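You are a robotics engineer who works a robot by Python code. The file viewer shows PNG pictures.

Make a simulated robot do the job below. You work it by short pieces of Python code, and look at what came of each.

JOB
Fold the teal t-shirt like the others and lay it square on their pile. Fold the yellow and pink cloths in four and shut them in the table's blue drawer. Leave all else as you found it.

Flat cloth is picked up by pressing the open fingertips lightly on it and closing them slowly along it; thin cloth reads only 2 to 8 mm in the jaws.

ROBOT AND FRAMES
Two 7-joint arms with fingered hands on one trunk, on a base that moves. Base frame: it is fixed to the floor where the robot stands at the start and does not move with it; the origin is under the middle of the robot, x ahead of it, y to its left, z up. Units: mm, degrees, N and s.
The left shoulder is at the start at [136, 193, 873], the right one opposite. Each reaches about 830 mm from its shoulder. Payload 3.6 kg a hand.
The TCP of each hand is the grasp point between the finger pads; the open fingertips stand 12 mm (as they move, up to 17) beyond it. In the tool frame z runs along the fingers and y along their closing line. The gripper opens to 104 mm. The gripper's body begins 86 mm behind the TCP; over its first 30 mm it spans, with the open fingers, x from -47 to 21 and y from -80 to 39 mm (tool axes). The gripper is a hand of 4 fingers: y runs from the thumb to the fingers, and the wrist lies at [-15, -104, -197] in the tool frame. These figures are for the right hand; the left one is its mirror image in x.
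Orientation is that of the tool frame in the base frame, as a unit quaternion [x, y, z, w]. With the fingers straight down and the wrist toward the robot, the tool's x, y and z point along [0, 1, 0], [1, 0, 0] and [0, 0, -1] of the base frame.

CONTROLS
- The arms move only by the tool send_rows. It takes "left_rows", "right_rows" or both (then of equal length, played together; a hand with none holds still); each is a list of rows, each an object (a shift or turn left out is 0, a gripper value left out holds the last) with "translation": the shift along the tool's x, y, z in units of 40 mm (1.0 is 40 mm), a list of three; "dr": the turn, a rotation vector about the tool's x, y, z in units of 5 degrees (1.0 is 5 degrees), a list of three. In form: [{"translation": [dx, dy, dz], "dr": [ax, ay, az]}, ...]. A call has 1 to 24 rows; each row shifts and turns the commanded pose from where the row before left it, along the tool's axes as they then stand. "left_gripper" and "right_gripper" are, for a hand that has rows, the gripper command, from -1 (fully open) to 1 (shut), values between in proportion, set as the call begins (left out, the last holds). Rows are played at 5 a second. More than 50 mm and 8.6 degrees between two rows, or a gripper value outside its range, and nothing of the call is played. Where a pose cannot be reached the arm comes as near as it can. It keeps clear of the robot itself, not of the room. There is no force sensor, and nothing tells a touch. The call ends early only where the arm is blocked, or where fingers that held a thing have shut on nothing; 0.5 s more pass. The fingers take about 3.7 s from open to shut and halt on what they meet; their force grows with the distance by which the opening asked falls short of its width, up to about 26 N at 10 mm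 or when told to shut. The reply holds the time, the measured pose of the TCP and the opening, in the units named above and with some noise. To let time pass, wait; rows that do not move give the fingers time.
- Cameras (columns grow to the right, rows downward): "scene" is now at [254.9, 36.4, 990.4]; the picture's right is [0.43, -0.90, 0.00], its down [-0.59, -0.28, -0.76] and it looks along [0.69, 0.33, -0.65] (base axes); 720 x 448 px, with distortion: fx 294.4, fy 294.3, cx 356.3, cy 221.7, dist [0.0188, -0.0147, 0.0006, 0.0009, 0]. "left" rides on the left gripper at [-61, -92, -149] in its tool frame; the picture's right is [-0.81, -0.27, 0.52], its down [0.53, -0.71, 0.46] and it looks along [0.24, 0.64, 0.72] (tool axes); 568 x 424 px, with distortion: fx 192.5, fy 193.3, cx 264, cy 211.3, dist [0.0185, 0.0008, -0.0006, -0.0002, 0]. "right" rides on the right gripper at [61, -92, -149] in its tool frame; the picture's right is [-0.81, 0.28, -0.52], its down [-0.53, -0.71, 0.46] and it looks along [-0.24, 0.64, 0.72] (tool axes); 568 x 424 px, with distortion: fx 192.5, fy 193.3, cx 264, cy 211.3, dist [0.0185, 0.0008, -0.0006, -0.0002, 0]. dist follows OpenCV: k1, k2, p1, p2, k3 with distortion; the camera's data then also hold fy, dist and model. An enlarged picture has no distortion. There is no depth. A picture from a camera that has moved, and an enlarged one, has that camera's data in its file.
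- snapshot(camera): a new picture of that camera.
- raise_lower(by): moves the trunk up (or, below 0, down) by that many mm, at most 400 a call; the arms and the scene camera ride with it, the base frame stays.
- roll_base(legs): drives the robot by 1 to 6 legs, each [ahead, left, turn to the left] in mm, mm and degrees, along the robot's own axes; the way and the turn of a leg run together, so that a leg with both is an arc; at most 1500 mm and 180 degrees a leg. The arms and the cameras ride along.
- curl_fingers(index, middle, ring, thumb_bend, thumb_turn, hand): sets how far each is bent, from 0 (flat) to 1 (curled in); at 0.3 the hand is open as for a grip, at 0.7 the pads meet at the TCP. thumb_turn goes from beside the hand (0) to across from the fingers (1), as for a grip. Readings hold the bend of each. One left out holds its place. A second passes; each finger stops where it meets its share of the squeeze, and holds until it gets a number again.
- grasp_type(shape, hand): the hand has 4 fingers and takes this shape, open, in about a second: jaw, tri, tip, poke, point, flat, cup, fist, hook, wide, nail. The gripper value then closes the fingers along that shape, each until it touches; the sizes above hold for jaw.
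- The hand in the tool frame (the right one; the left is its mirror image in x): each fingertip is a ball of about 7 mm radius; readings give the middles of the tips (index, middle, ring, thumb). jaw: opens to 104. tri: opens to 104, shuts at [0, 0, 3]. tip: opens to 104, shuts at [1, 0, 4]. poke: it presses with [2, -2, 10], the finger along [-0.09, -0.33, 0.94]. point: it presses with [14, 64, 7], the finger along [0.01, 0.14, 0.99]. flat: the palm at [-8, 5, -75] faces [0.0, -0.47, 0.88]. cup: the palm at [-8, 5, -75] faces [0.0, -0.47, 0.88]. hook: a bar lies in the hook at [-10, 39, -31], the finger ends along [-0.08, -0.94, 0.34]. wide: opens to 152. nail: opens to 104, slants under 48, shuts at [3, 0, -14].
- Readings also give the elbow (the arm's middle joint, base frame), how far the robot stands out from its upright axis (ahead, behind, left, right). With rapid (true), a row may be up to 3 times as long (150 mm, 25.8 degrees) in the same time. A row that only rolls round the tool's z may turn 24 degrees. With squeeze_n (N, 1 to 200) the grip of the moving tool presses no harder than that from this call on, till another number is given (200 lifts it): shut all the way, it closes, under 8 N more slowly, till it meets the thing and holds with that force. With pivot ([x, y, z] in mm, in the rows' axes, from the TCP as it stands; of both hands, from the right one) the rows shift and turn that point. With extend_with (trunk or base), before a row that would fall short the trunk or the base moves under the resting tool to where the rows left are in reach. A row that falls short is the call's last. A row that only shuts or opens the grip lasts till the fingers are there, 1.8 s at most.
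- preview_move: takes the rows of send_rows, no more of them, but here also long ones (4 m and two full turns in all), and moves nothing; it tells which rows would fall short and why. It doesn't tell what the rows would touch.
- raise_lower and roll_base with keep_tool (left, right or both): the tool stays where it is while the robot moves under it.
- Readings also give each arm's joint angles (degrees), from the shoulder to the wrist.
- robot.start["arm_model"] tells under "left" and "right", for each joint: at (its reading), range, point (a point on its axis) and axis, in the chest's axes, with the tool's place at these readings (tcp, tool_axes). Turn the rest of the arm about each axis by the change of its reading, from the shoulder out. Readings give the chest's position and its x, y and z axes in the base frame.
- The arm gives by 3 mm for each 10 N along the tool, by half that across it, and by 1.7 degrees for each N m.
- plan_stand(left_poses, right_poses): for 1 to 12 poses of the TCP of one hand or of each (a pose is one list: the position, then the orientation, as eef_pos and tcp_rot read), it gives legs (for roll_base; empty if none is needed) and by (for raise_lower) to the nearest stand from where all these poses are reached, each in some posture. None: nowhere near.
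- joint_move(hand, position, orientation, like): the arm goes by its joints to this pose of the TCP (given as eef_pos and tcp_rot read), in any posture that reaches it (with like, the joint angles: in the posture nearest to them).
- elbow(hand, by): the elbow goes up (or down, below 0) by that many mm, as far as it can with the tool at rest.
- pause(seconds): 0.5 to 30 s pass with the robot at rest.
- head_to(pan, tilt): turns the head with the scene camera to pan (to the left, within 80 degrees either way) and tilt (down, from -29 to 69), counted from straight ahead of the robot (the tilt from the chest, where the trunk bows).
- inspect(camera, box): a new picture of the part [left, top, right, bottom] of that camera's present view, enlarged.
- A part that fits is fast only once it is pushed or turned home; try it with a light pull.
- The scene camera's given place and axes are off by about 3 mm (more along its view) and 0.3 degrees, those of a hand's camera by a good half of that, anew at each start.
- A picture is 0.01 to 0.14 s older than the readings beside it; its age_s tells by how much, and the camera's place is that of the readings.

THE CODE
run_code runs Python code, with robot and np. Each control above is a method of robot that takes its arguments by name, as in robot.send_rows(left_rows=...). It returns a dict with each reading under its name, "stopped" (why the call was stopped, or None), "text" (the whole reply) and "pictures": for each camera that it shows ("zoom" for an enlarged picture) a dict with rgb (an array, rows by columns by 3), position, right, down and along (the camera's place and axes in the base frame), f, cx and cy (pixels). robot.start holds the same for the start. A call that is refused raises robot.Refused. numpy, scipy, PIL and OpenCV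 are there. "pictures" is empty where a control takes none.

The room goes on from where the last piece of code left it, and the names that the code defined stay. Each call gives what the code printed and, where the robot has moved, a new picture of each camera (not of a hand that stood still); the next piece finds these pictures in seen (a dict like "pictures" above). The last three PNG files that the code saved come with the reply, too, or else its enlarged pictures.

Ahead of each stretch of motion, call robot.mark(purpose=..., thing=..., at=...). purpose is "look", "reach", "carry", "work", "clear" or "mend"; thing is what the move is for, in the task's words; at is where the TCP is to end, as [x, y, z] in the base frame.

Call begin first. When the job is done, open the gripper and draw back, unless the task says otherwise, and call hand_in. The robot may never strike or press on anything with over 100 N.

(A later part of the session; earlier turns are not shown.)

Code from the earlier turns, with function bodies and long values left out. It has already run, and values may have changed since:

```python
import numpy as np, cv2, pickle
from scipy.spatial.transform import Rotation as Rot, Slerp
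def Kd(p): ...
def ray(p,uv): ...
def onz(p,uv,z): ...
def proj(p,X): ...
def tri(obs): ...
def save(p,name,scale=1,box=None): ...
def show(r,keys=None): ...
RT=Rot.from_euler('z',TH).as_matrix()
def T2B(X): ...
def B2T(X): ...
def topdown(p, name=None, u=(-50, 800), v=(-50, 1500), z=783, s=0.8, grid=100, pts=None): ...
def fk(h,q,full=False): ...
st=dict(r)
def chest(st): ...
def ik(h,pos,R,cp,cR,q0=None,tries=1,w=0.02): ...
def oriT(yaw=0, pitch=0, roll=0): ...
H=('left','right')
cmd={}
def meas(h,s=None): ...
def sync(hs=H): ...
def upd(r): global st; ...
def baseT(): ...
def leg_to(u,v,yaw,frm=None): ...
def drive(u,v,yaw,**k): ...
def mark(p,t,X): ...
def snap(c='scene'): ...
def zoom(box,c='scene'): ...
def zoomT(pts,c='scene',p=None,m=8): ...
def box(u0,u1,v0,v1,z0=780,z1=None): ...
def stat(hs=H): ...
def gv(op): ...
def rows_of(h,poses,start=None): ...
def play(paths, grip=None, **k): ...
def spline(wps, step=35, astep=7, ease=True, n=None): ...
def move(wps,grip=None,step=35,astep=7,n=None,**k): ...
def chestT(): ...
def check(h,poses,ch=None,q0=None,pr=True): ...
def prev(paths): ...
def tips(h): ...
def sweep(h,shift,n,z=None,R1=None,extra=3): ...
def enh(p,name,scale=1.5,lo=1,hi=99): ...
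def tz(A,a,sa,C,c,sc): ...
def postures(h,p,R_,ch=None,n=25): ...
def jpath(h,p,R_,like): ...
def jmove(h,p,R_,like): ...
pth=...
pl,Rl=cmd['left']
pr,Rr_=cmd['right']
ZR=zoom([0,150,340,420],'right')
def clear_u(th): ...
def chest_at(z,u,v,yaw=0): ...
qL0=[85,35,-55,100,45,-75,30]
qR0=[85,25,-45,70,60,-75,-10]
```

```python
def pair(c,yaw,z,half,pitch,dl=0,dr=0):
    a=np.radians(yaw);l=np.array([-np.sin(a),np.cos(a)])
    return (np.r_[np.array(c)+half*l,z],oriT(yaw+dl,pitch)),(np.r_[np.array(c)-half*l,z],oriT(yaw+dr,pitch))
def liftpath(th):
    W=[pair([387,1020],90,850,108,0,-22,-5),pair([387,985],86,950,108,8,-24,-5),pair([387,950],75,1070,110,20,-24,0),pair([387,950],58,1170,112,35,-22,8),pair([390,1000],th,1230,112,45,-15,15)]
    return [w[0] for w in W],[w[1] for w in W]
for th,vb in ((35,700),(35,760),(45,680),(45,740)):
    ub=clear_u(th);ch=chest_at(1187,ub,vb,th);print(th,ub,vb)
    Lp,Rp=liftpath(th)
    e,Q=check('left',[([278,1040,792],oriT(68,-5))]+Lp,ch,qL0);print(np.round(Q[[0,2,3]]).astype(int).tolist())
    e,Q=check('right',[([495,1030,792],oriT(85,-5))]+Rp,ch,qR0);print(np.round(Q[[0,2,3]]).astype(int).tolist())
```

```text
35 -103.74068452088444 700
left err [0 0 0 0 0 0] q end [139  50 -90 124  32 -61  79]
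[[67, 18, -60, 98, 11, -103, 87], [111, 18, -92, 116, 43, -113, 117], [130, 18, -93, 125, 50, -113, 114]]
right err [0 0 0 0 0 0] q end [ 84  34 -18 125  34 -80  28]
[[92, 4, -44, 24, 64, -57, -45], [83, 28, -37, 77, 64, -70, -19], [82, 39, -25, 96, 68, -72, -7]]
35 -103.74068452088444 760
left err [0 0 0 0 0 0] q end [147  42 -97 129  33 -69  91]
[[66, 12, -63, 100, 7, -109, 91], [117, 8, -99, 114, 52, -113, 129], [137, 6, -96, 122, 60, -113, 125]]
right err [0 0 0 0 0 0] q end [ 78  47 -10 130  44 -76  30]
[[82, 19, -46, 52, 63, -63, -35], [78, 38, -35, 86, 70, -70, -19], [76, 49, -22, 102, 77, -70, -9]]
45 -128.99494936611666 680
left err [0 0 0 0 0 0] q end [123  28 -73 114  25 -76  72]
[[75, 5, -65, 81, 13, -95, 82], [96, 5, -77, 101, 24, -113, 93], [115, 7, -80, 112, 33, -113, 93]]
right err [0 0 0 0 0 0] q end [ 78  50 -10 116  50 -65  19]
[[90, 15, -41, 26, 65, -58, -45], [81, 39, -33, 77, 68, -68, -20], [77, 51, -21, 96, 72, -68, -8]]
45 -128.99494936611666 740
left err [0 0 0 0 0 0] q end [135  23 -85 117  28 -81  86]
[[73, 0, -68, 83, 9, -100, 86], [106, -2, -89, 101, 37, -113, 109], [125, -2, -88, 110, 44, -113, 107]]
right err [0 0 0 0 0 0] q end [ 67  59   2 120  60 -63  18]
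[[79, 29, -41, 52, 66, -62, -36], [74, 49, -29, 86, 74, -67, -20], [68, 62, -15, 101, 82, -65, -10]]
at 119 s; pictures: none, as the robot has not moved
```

```python
mark('reach','folded teal t-shirt',[495,1000,950])
r=drive(-118,705,40,keep_tool='right')
r=upd(robot.raise_lower(by=50)); sync(); stat()
RL=oriT(70,-6);RR=oriT(82,-6)
pth=spline({'left':[([200,1040,920],oriT(30)),([276,1036,860],oriT(66,-4)),([276,1036,835],RL)],'right':[([494,1015,915],oriT(78)),([493,1026,860],oriT(82,-4)),([493,1026,835],RR)]},astep=8)
prev(pth);check('left',pth['left']);
```

```text
base [-112.5  703.3   40. ]
left pos [  49.9 1061.2  944.5] err [0. 0. 0.] ang 0.0 open 43.0 tipz [935.9 935.4 939.5 931.9] q [ 46  80 -24 141  84 -52  -7]
right pos [ 496.1 1002.3  949.1] err [0. 0. 0.] ang 0.0 open 43.9 tipz [938.3 938.7 942.3 939.1] q [ 91  32 -47  74  64 -72  -8]
t 126.7 chest [ -74.3  736.7 1182.8]
every row is in reach
left fingertips at the last pose, as now bent (base frame): [[708.0, 1012.0, 829.0], [691.0, 1013.0, 829.0], [674.0, 1014.0, 833.0], [698.0, 954.0, 836.0]]
right fingertips at the last pose, as now bent (base frame): [[901.0, 1062.0, 829.0], [918.0, 1065.0, 829.0], [934.0, 1068.0, 833.0], [916.0, 1005.0, 836.0]]
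left err [0 0 0 0 0 0 0 0 0 0 0 0 0 0] q end [  69    8  -55   97    7 -111   80]
at 127 s; pictures: scene, right, left
```

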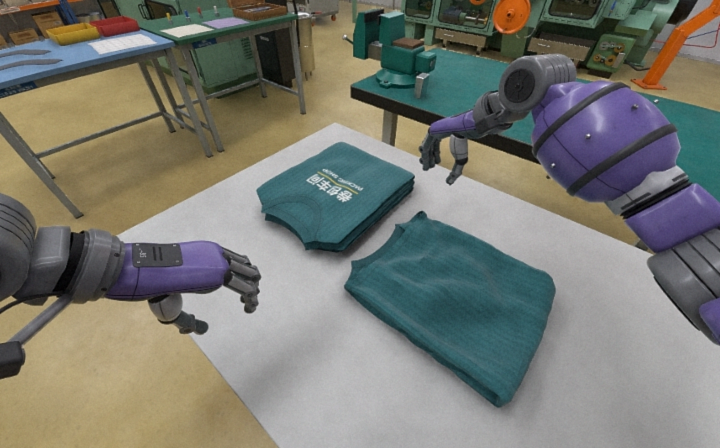

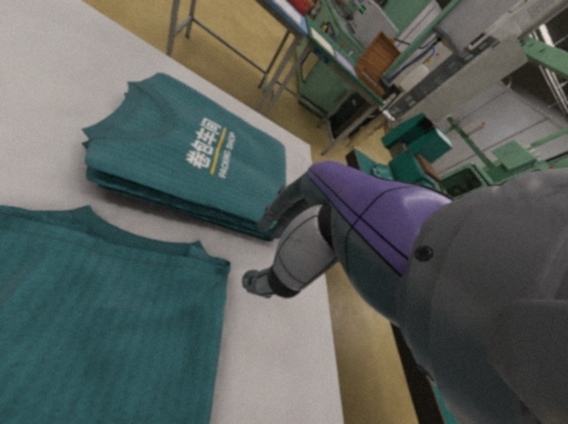

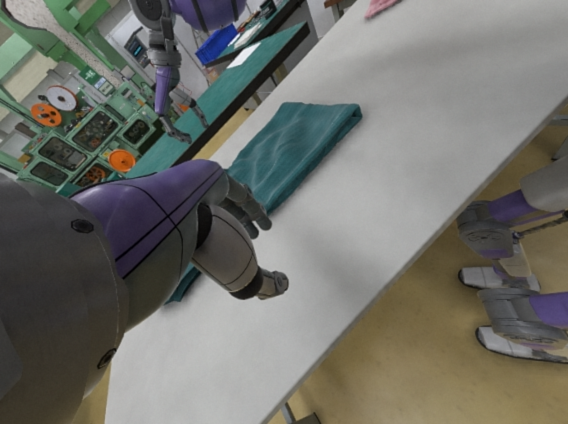

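```python
S=snap();A=zoomT(box(230,640,690,1400,780,835),p=S);topdown(A,'a.png',u=(200,650),v=(680,1130),z=790,s=1.6,grid=50)
RL=oriT(70,-8);RR=oriT(80,-8)
check('right',[([490,1027,795],RR),([486,1003,795],oriT(80,-16))]);
mark('reach','folded teal t-shirt',[276,1038,820])
r=move({'left':[([200,1040,915],oriT(30)),([276,1038,855],oriT(66,-5)),([276,1038,820],RL)],'right':[([492,1015,915],oriT(78)),([490,1027,855],oriT(80,-5)),([490,1027,820],RR)]},grip={'left':gv(56),'right':gv(56)},astep=8)
stat()
ZR=zoom([170,150,340,330],'right');ZL=zoom([190,150,360,330],'left')
save(ZR,'b.png');save(ZL,'c.png')
```

```text
right err [0 0] q end [ 90  17 -54  43  62 -68 -24]
left pos [ 276.  1037.9  820.7] err [ 0.  -0.1  0.7] ang 0.2 open 55.6 tipz [804.4 804.2 808.3 815.6] q [  75   12  -62   94   18 -107   88]
right pos [ 490.3 1027.1  820.5] err [0.3 0.1 0.5] ang 0.1 open 53.6 tipz [805.5 805.  809.1 815.9] q [ 89  20 -52  48  63 -64 -23]
t 129.9 chest [ -74.5  736.5 1183. ]
at 130 s; pictures: scene, right, left, a.png, b.png, c.png
```

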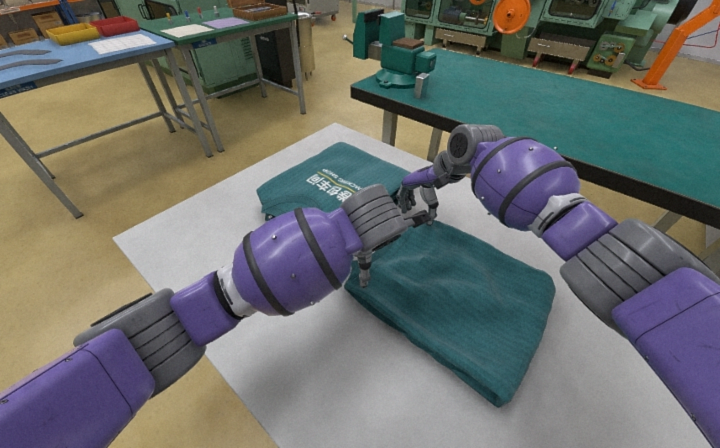

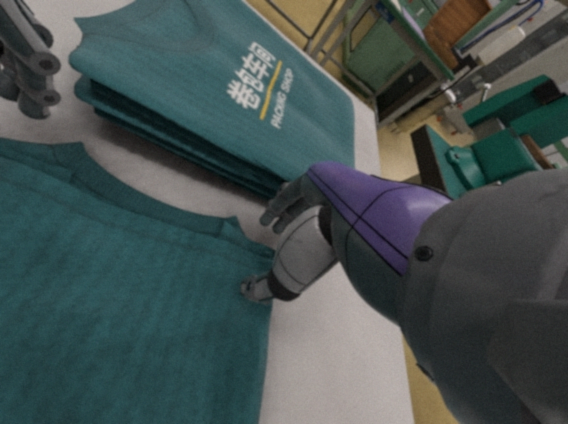

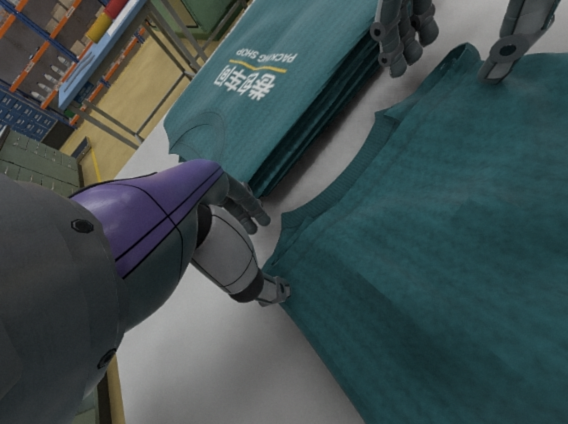

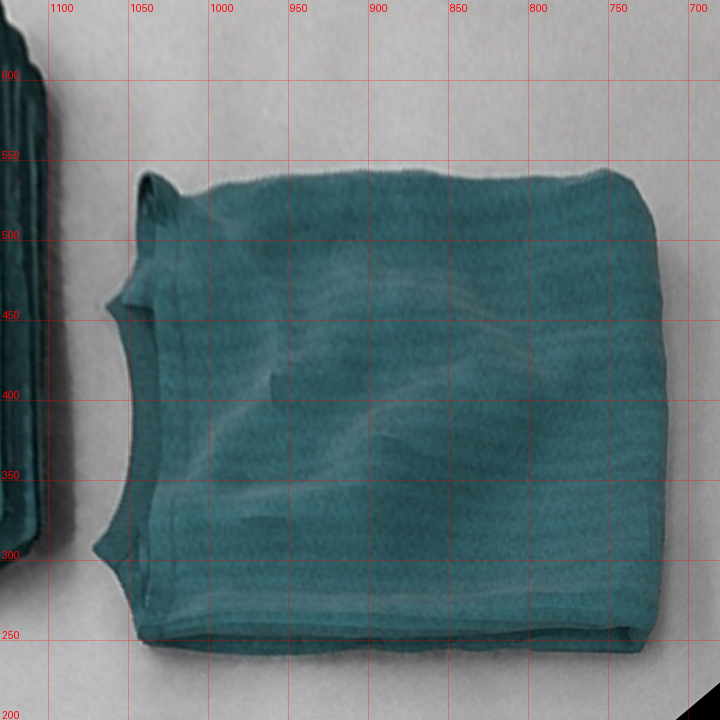

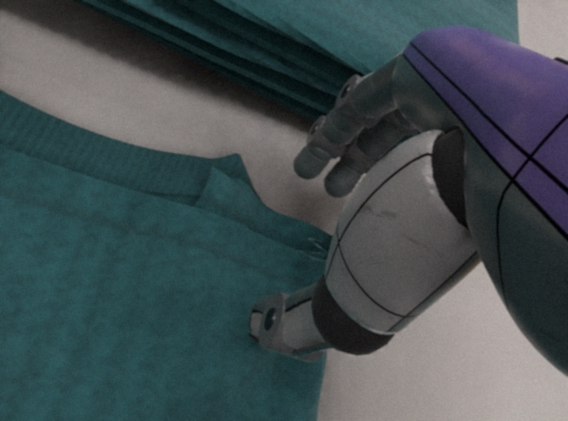

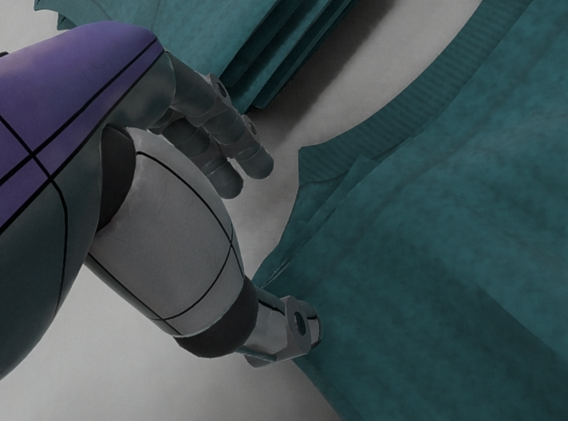

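```python
r=move({'left':[([281,1041,794],RL)],'right':[([490,1027,794],RR)]},step=12)
stat()
def sweep2(h,shift,n,z1,R1,extra=3):
    p,R_=cmd[h];d=R_[:,1].copy();d[2]=0;d/=np.linalg.norm(d)
    sl=Slerp([0,1],Rot.from_matrix([R_,R1]));out=[]
    for i in range(1,n+1):
        q=p+d*shift*i/n;q[2]=p[2]+(z1-p[2])*i/n
        out.append((q,sl(i/n).as_matrix()))
    return out+[out[-1]]*extra
mark('work','folded teal t-shirt',[273,1019,792])
r=play({'left':sweep2('left',-22,8,792,oriT(70,-14)),'right':sweep2('right',-22,8,792,oriT(80,-14))},grip={'left':1,'right':1},squeeze_n=22)
stat(); print(tips('left').ravel(),tips('right').ravel())
ZR=zoom([170,150,340,330],'right');ZL=zoom([190,150,360,330],'left')
```

```text
left pos [ 280.8 1041.6  796.2] err [-0.2  0.6  2.2] ang 0.2 open 56.2 tipz [779.9 779.7 783.8 791.1] q [  73   11  -63   90   16 -102   87]
right pos [ 490.2 1027.2  796.6] err [0.2 0.2 2.6] ang 0.3 open 53.6 tipz [780.5 781.2 785.3 792. ] q [ 88  18 -52  44  63 -61 -26]
t 130.9 chest [ -75.   736.4 1183.1]
left pos [ 274.7 1020.8  794.6] err [1.2 0.4 2.6] ang 0.6 open 0.0 tipz [780.6 781.5 786.2 787.2] q [  72   10  -60   91   20 -104   87]
right pos [ 485.8 1006.3  795. ] err [-0.3  1.   3. ] ang 0.1 open 3.4 tipz [781.2 782.2 786.8 788.9] q [ 89  18 -53  45  62 -66 -24]
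t 133.6 chest [ -75.   736.5 1183. ]
[ -6.2   5.6   5.9  11.6   2.7   5.5  27.9   0.3   1.1  -0.3 -17.2   4.7] [  7.1   5.8   5.6 -11.9   3.    5.2 -27.7  -0.2   1.3  -1.1 -21.9   4.5]
at 134 s; pictures: scene, right, left, 183_zoom.png, 184_zoom.png
```

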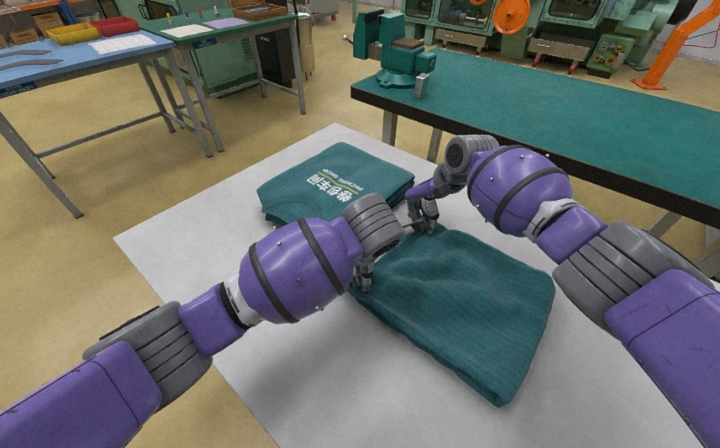

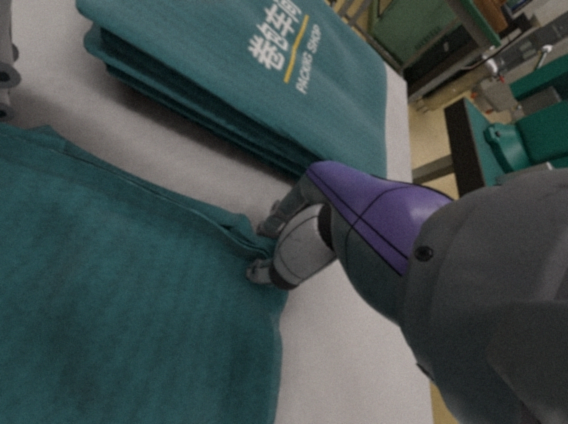

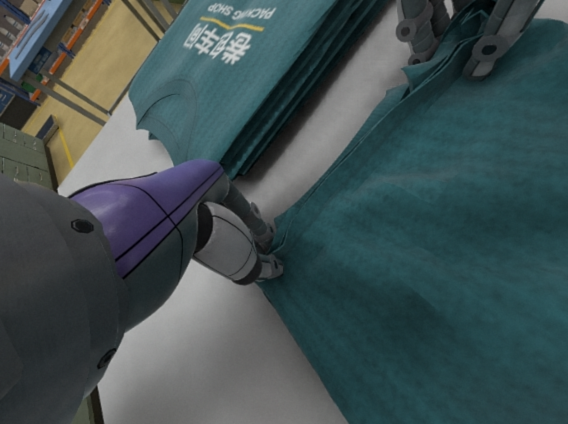

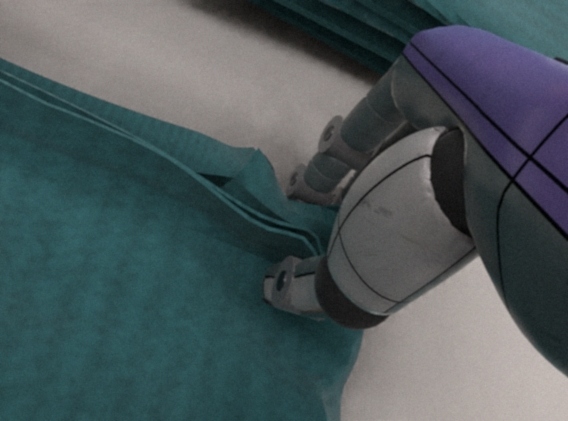

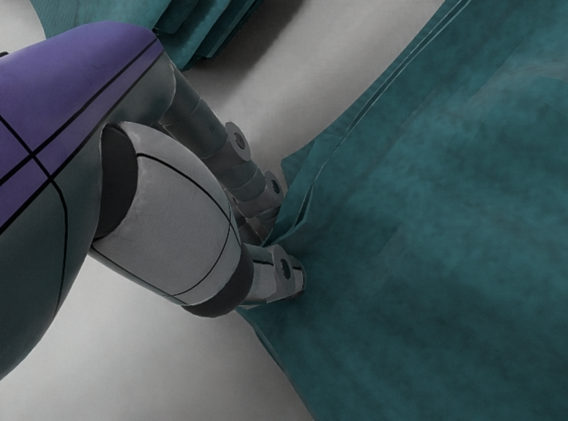

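```python
mark('carry','folded teal t-shirt',[275,990,920])
pth=spline({'left':[([273,1014,835],oriT(68,-10)),([274,995,920],oriT(60,-2))],'right':[([487,1002,835],oriT(80,-10)),([488,985,920],oriT(80,0))]},step=22)
prev(pth);r=play(pth)
stat(); print(tips('left').ravel(),tips('right').ravel())
ZR=zoom([60,130,340,380],'right');ZL=zoom([190,60,520,400],'left')
```

```text
every row is in reach
left fingertips at the last pose, as now bent (base frame): [[717.0, 946.0, 915.0], [698.0, 949.0, 915.0], [682.0, 951.0, 921.0], [705.0, 928.0, 916.0]]
right fingertips at the last pose, as now bent (base frame): [[910.0, 998.0, 916.0], [929.0, 998.0, 916.0], [944.0, 997.0, 920.0], [921.0, 973.0, 917.0]]
left pos [273.8 995.4 921.1] err [-0.2  0.4  1.1] ang 0.1 open 0.0 tipz [908.4 909.2 913.8 910.4] q [  95   13  -76  108   35 -113   98]
right pos [487.6 984.4 921.6] err [-0.4 -0.6  1.6] ang 0.5 open 0.0 tipz [909.8 909.4 913.5 911.6] q [ 87  35 -46  77  66 -70 -13]
t 135.8 chest [ -74.5  736.7 1183.2]
[ -7.8   5.2   5.5  12.7   2.3   4.8  27.8   0.2   0.3  -0.8 -12.2   4.1] [  8.7   1.6   4.7  -7.5   2.7   5.2 -27.7  -0.2   1.3   0.9 -15.    3.1]
at 136 s; pictures: scene, right, left, 188_zoom.png, 189_zoom.png
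```

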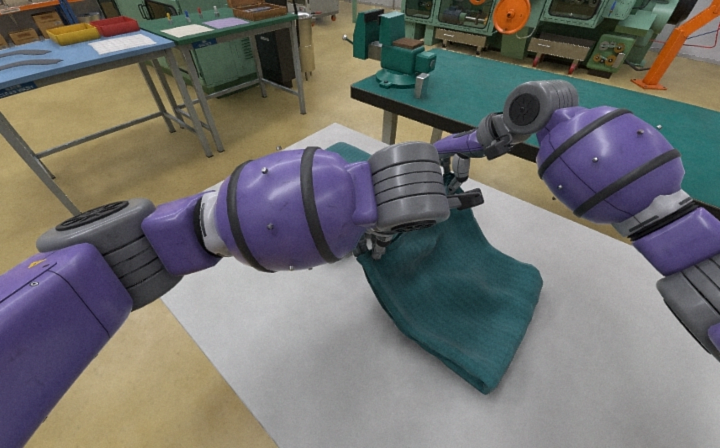

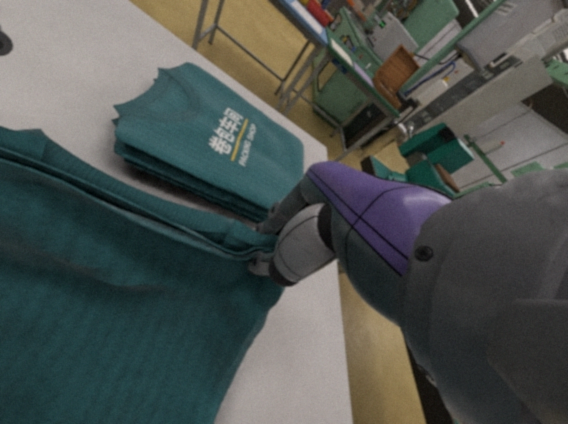

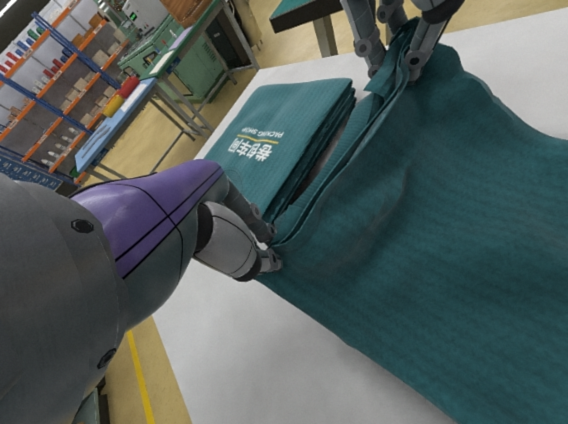

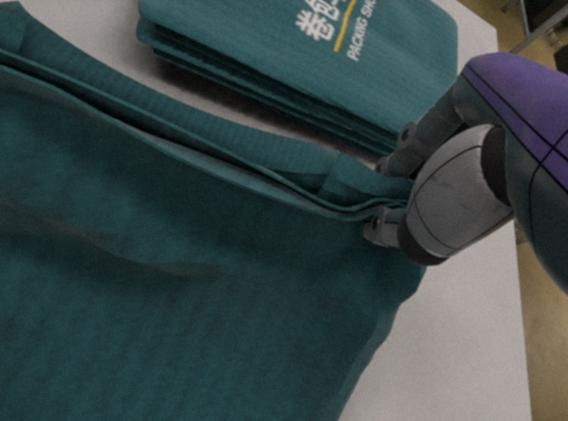

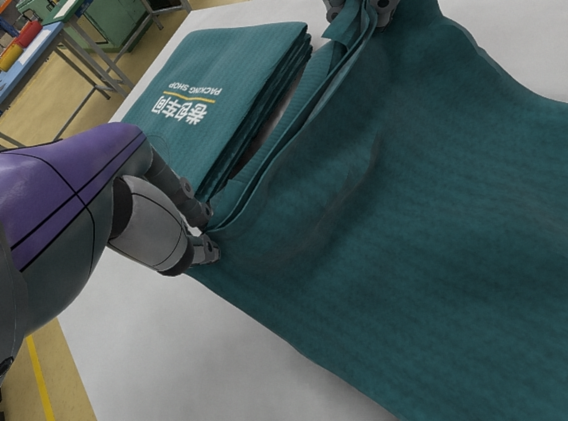

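```python
W=[pair([385,972],80,1020,108,8,-32,0),pair([392,985],62,1120,109,20,-26,8),pair([392,1050],46,1182,109,32,-18,14),pair([375,1112],40,1190,109,35,-15,15)]
pth=spline({'left':[w[0] for w in W],'right':[w[1] for w in W]},step=28,astep=6)
prev(pth)
e,Q=check('left',pth['left']);print(np.round(Q[:,5]))
e,Q=check('right',pth['right'])
```

```text
every row is in reach
left fingertips at the last pose, as now bent (base frame): [[693.0, 1144.0, 1189.0], [678.0, 1158.0, 1188.0], [664.0, 1166.0, 1191.0], [678.0, 1139.0, 1180.0]]
right fingertips at the last pose, as now bent (base frame): [[856.0, 1030.0, 1189.0], [871.0, 1027.0, 1188.0], [889.0, 1016.0, 1190.0], [859.0, 1014.0, 1180.0]]
left err [0 0 0 0 0 0 0 0 0 0 0 0 0 0 0 0] q end [114  45 -63 109  43 -63  50]
[-113. -113. -113. -113. -112. -110. -107. -103.  -99.  -94.  -89.  -82.  -76.  -70.  -66.  -63.]
right err [0 0 0 0 0 0 0 0 0 0 0 0 0 0 0 0] q end [ 96  34 -37 109  36 -75  34]
at 137 s; pictures: scene
```

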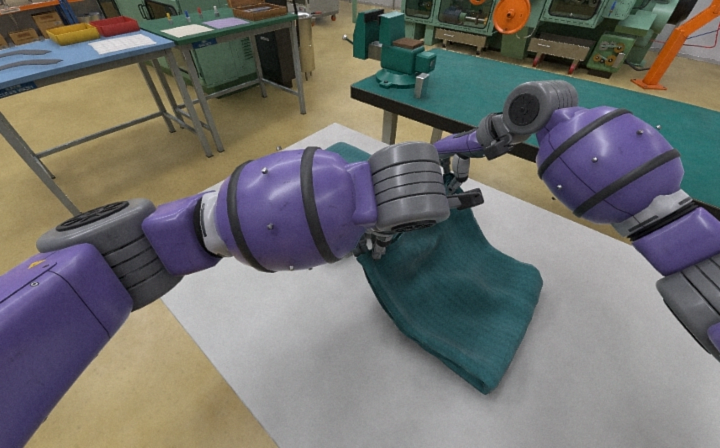

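```python
mark('carry','folded teal t-shirt',[305,1195,1190])
r=play(pth);stat(); print(tips('left').ravel(),tips('right').ravel())
```

```text
left pos [ 305.2 1196.2 1190.2] err [0.2 0.7 0.2] ang 0.3 open 0.0 tipz [1181.7 1180.6 1183.  1172.8] q [128  48 -80 108  45 -56  59]
right pos [ 443.5 1029.  1191. ] err [-1.6  0.5  1. ] ang 0.4 open 0.0 tipz [1181.  1181.7 1183.5 1173.3] q [ 97  35 -38 109  36 -75  35]
t 140.4 chest [ -74.3  736.9 1182.1]
[ -7.8   5.2   5.5  12.7   2.3   4.8  27.8   0.2   0.3  -0.8 -12.2   4.1] [  8.7   1.6   4.7  -6.6   3.7   5.5 -27.9   0.2   1.    0.  -14.    3.3]
at 140 s; pictures: scene, right, left
```

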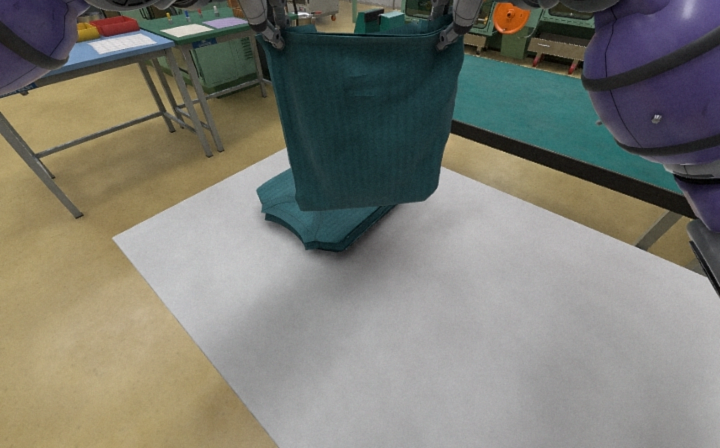

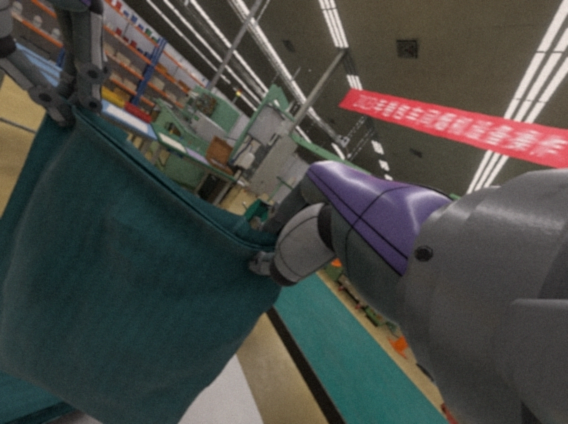

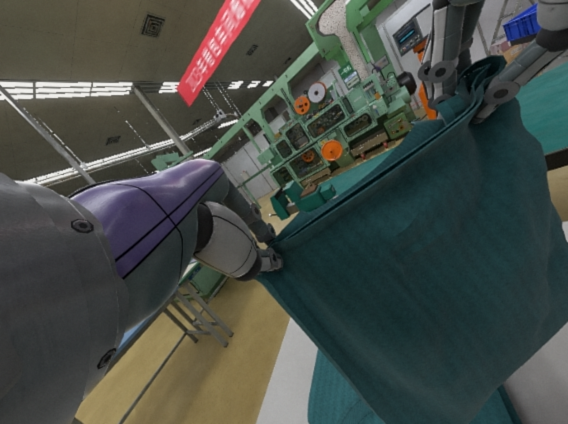

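```python
def onplane(p,uv,P,n):
    o=B2T(p['position']);d=ray(p,uv)@RT;t=((np.array(P)-o)@n)/(d@n);return o+d*np.asarray(t)[...,None]
S=snap();n=np.array([np.cos(np.radians(40)),np.sin(np.radians(40)),0])
X=onplane(S,[(299,209),(360,207),(425,200)],np.array([375,1112,0])+n*5,n);print(X)
if X[:,2].min()>855:
    mark('carry','folded teal t-shirt',[516,1355,1190])
    r=drive(-120,1246,0);stat()
```

```text
[[ 298.1 1211.5  863.8]
 [ 382.5 1110.8  869.8]
 [ 469.7 1006.9  889.7]]
base [-130.7 1246.4    0.8]
left pos [ 504.8 1362.2 1190.7] err [0. 0. 0.] ang 0.0 open 0.0 tipz [1182.2 1181.1 1183.5 1173.2] q [128  48 -80 108  45 -56  59]
right pos [ 506.3 1145.7 1191. ] err [0. 0. 0.] ang 0.0 open 0.0 tipz [1181.7 1181.7 1183.5 1173.6] q [ 97  35 -38 109  36 -75  35]
t 146.1 chest [ -79.7 1247.1 1182.2]
at 146 s; pictures: scene, right, left
```

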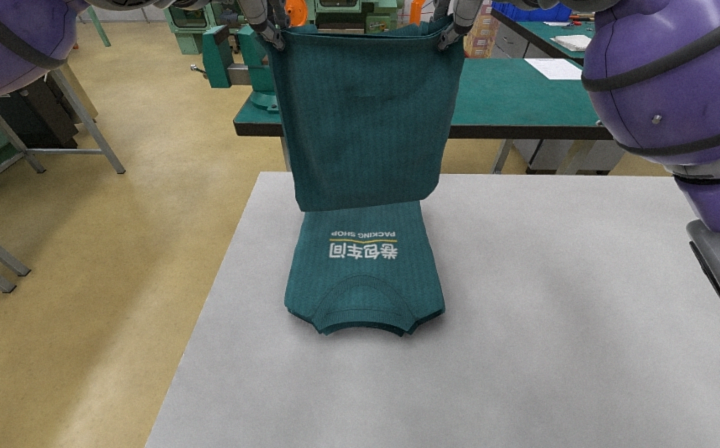

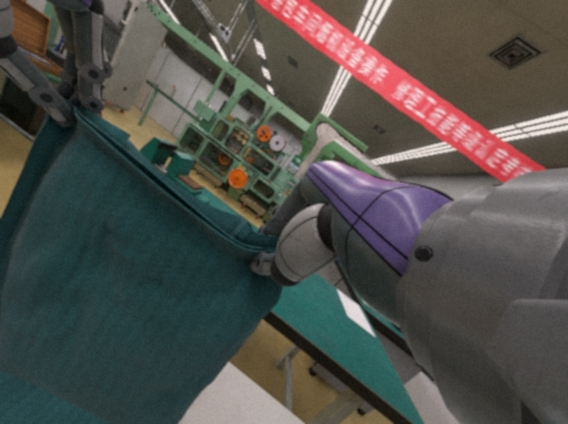

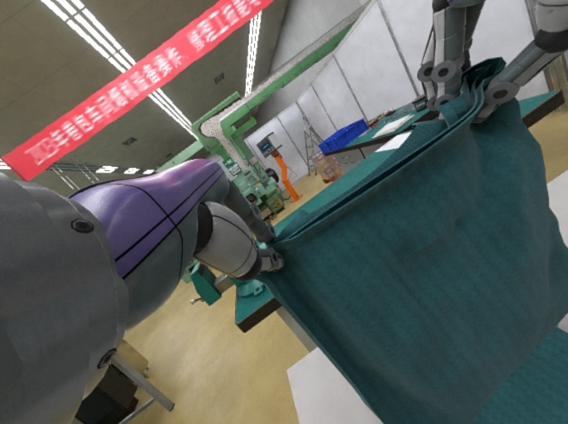

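```python
S=snap();PILE0=S
A=zoom([260,150,470,350]);save(A,'a.png',1.5)
topdown(A,'b.png',u=(220,650),v=(1050,1450),z=830,s=1.8,grid=50)
print(onplane(S,[(299,209),(360,207),(425,200),(440,186),(294,195),(280,120),(453,120)],[511,1250,0],np.array([1,0,0.])))
print(B2T(onz(S,[(284.5,305),(445,308),(320,333),(404,334)],825)))
```

```text
[[ 511.  1380.2  862.2]
 [ 511.  1248.3  869.7]
 [ 511.  1113.2  891.1]
 [ 511.  1089.6  928.2]
 [ 511.  1385.1  901.4]
 [ 511.  1384.  1064.4]
 [ 511.  1096.  1066.2]]
[[ 303.2 1379.   825. ]
 [ 301.8 1099.3  825. ]
 [ 254.  1311.7  825. ]
 [ 254.4 1175.1  825. ]]
at 147 s; pictures: a.png, b.png
```

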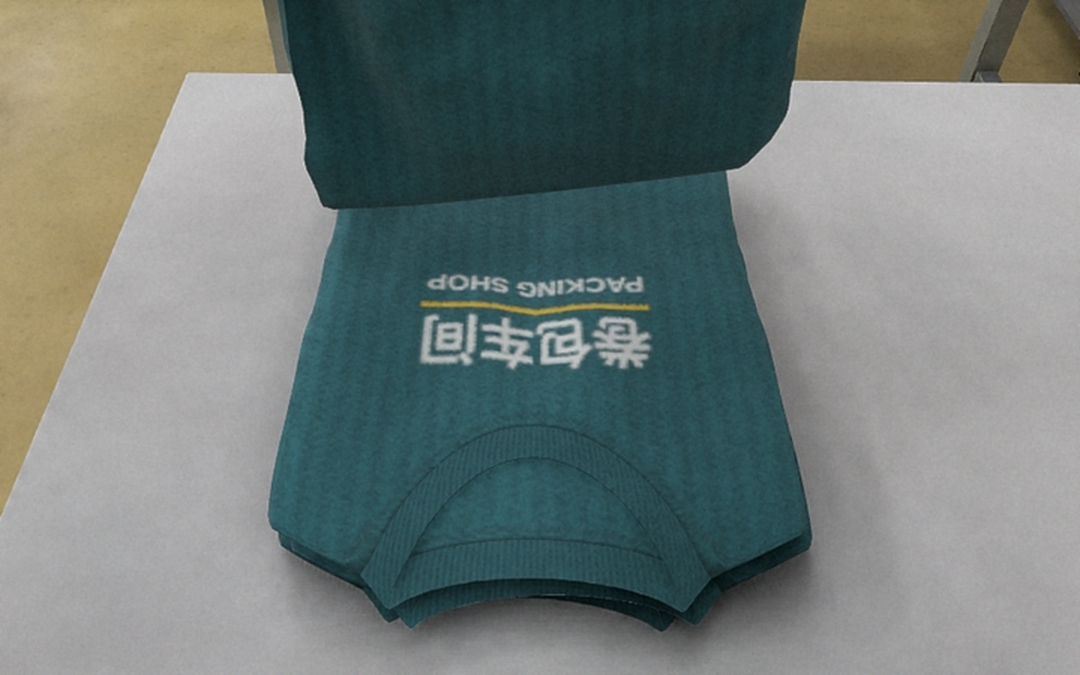

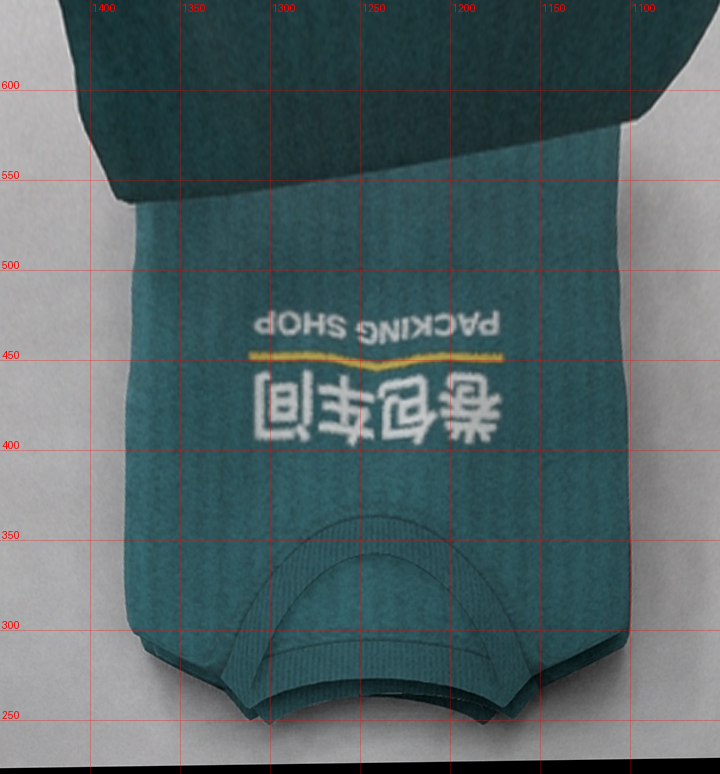

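```python
def LR(u,z,pitch,du,dz): return ([u,1353,z],oriT(-12,pitch)),([u+du,1136,z+dz],oriT(12,pitch))
W=[LR(580,1190,35,0,-18),LR(603,1172,35,0,-20),LR(592,1150,36,2,-20),LR(522,1098,38,8,-17),LR(432,1008,42,13,-11),LR(360,922,45,16,-5)]
pth=spline({'left':[w[0] for w in W],'right':[w[1] for w in W]},step=20,astep=5)
print(len(pth['left']))
e,Q=check('left',pth['left']);e2,Q=check('right',pth['right'])
prev({h:v[:24] for h,v in pth.items()})
if max(e.max(),e2.max())<1:
    mark('carry','folded teal t-shirt',[360,1353,922])
    r=play(pth);stat()
    A=zoom([240,170,490,350]);save(A,'a.png',1.5)
```

```text
25
left err [0 0 0 0 0 0 0 0 0 0 0 0 0 0 0 0 0 0 0 0 0 0 0 0 0] q end [ 79  57 -92 134 -34 -68  96]
right err [0 0 0 0 0 0 0 0 0 0 0 0 0 0 0 0 0 0 0 0 0 0 0 0 0] q end [ 34  43 -37 132 -27 -48  63]
every row is in reach
left fingertips at the last pose, as now bent (base frame): [[703.0, 1306.0, 928.0], [700.0, 1326.0, 926.0], [694.0, 1341.0, 928.0], [690.0, 1311.0, 917.0]]
right fingertips at the last pose, as now bent (base frame): [[774.0, 1116.0, 921.0], [781.0, 1108.0, 921.0], [786.0, 1085.0, 922.0], [767.0, 1103.0, 911.0]]
left pos [ 359.7 1353.   922.2] err [-0.3  0.   0.2] ang 0.1 open 0.0 tipz [916.2 913.4 915.1 904.8] q [ 80  57 -92 134 -34 -68  96]
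right pos [ 375.7 1136.7  916.5] err [-0.3  0.7 -0.5] ang 0.2 open 0.0 tipz [907.9 908.2 908.9 897.6] q [ 34  43 -37 132 -27 -48  63]
t 152.8 chest [ -79.4 1247.7 1181.6]
at 153 s; pictures: scene, right, left, a.png
```

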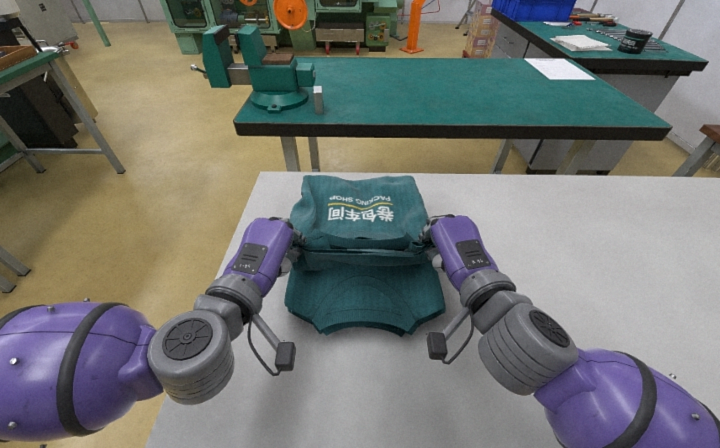

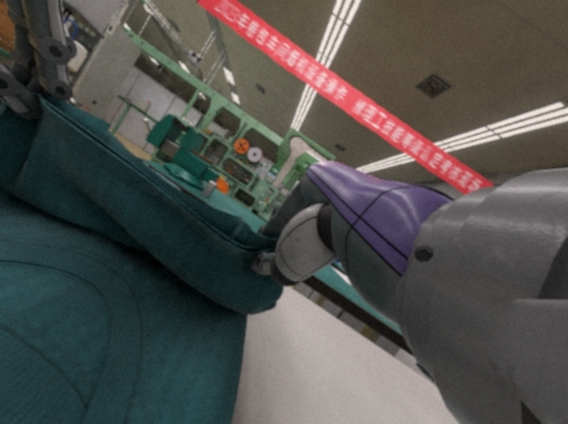

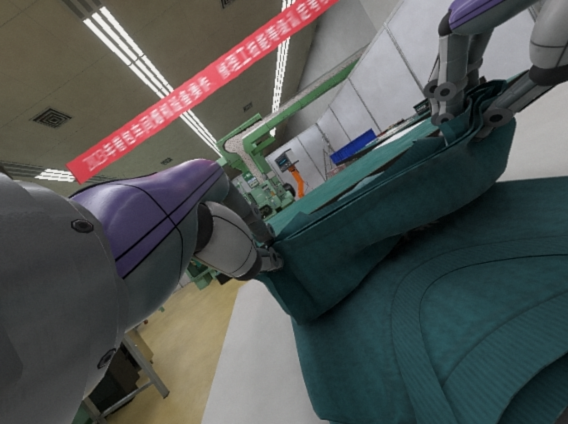

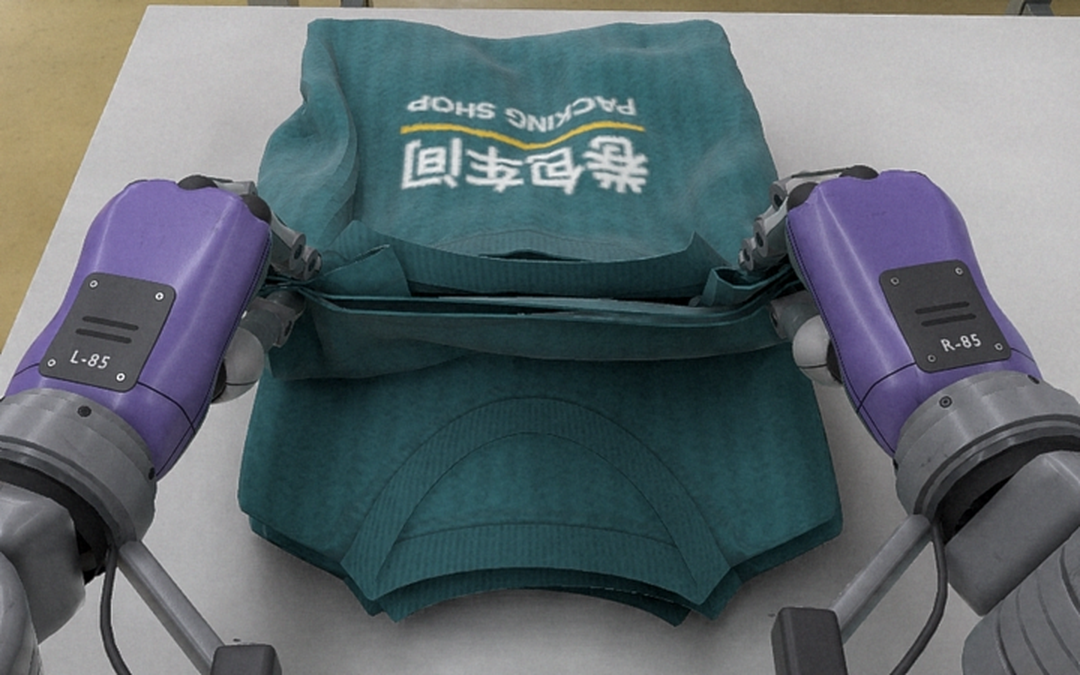

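```python
print(B2T(onz(A,(np.array([(310,22),(720,22),(520,38),(401,129),(644,127),(530,148)])+.5)/1.5-.5,855)))
W=[LR(330,890,47,16,-2),LR(310,866,48,16,2)]
pth=spline({'left':[w[0] for w in W],'right':[w[1] for w in W]},step=14,astep=5)
prev(pth)
mark('carry','folded teal t-shirt',[310,1353,866])
r=play(pth);stat()
A=zoom([240,160,490,350]);save(A,'a.png',1.5)
topdown(A,'b.png',u=(220,680),v=(1050,1450),z=852,s=1.8,grid=50);
```

```text
[[ 640.  1389.1  855. ]
 [ 643.9 1117.8  855. ]
 [ 624.6 1250.   855. ]
 [ 534.6 1320.1  855. ]
 [ 538.5 1175.6  855. ]
 [ 519.1 1243.5  855. ]]
every row is in reach
left fingertips at the last pose, as now bent (base frame): [[652.0, 1291.0, 867.0], [648.0, 1311.0, 864.0], [641.0, 1325.0, 866.0], [639.0, 1295.0, 855.0]]
right fingertips at the last pose, as now bent (base frame): [[721.0, 1101.0, 867.0], [729.0, 1093.0, 867.0], [734.0, 1070.0, 867.0], [715.0, 1088.0, 855.0]]
left pos [ 310.1 1353.   865.5] err [ 0.1  0.  -0.5] ang 0.3 open 0.0 tipz [859.9 857.  858.5 847.9] q [ 68  55 -98 131 -54 -72 104]
right pos [ 326.6 1136.7  868.1] err [0.6 0.7 0.1] ang 0.2 open 0.0 tipz [859.7 860.2 860.7 848.8] q [ 17  40 -34 130 -50 -38  75]
t 157.9 chest [ -79.4 1247.7 1182.2]
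at 158 s; pictures: scene, right, left, a.png, b.png
```

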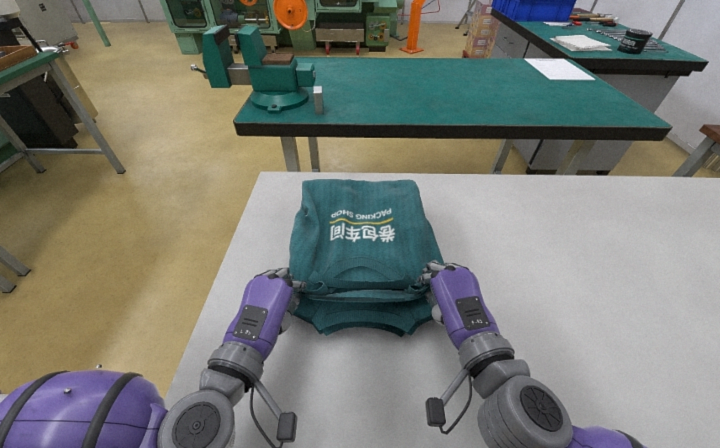

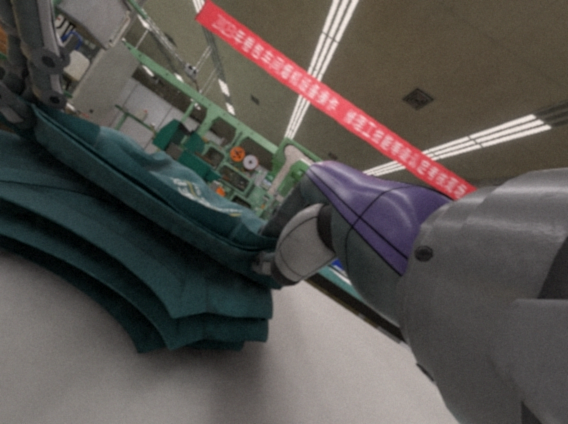

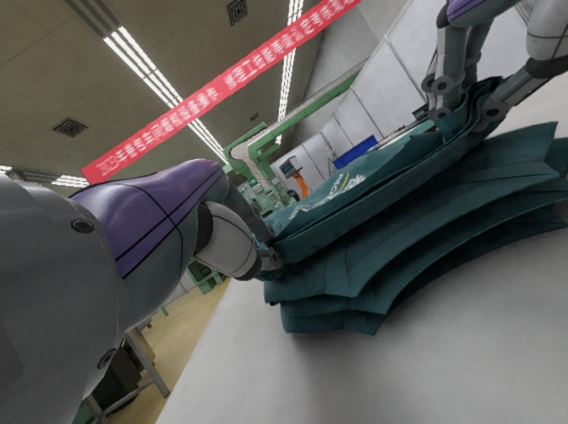

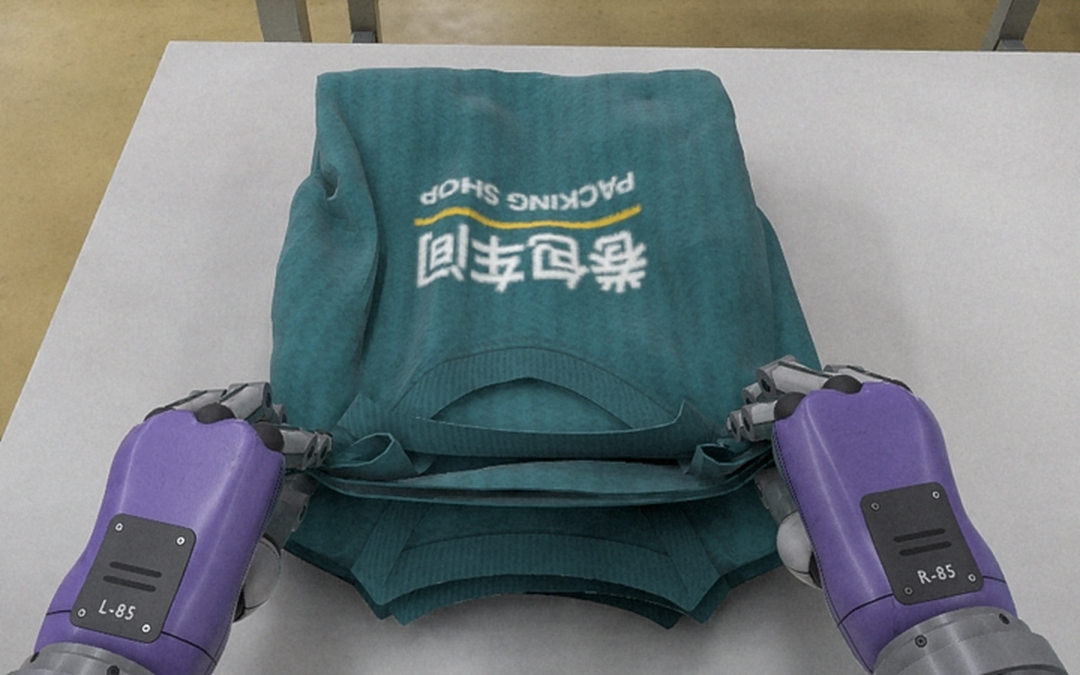

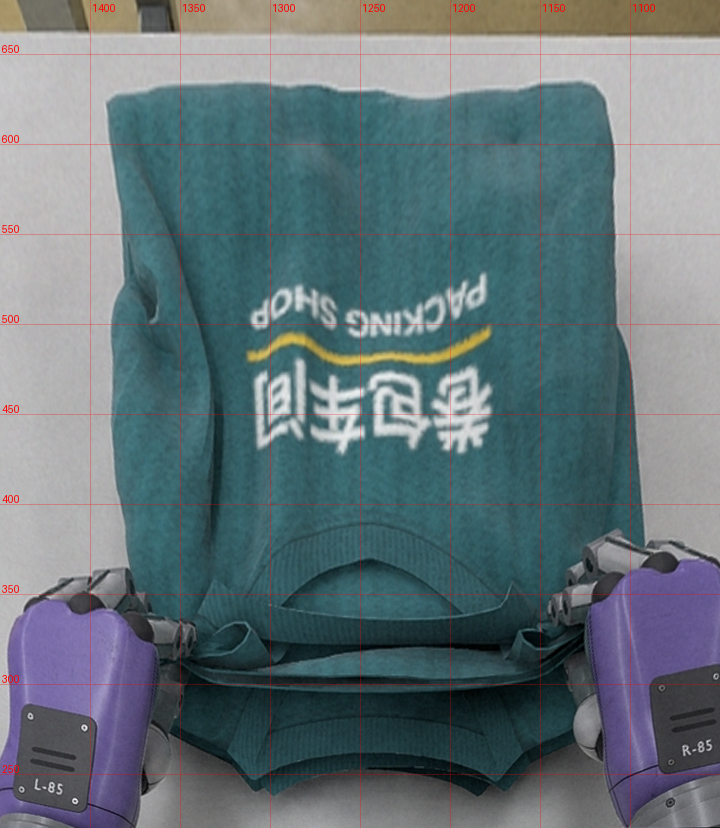

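```python
print(B2T(st['left_elbow']),B2T(st['right_elbow']))
pth=spline({'left':[([287,1349,861],oriT(-12,60))],'right':[([302,1131,863],oriT(12,60))]},step=7,astep=3)
prev(pth)
c,cr=chestT()
for h in H:
    e,Q=check(h,pth[h]);print(c+cr@fk(h,Q[-1],True)[2][[3,5]].T[:,0],c+cr@fk(h,Q[-1],True)[2][5])
mark('carry','folded teal t-shirt',[287,1349,861])
r=play(pth);stat()
A=zoom([240,160,490,350]);save(A,'a.png',1.5)
topdown(A,'b.png',u=(220,680),v=(1050,1450),z=852,s=1.8,grid=50);
```

```text
[  60.2 1682.2 1017. ] [-81.3 866.  924. ]
every row is in reach
left fingertips at the last pose, as now bent (base frame): [[630.0, 1281.0, 864.0], [627.0, 1301.0, 860.0], [620.0, 1315.0, 861.0], [621.0, 1285.0, 849.0]]
right fingertips at the last pose, as now bent (base frame): [[700.0, 1089.0, 862.0], [708.0, 1081.0, 863.0], [713.0, 1059.0, 862.0], [696.0, 1078.0, 849.0]]
left err [0 0 0 0 0 0] q end [  62   52 -102  124  -75  -79  112]
[  47.8 1670.9  992.2] [  72.  1410.   869.1]
right err [0 0 0 0 0 0] q end [  8  38 -32 124 -92 -35 109]
[-121.8  876.4  923.4] [  87.  1070.   871.2]
left pos [ 287.4 1349.5  861.1] err [0.4 0.5 0.1] ang 0.1 open 0.0 tipz [857.2 853.7 854.1 842.8] q [  61   52 -100  124  -76  -78  112]
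right pos [ 302.9 1132.4  863.2] err [0.9 1.4 0.2] ang 0.3 open 0.0 tipz [855.6 856.7 855.9 843.5] q [  5  34 -28 124 -94 -30 109]
t 159.6 chest [ -79.4 1247.7 1182.2]
at 160 s; pictures: scene, right, left, a.png, b.png
```

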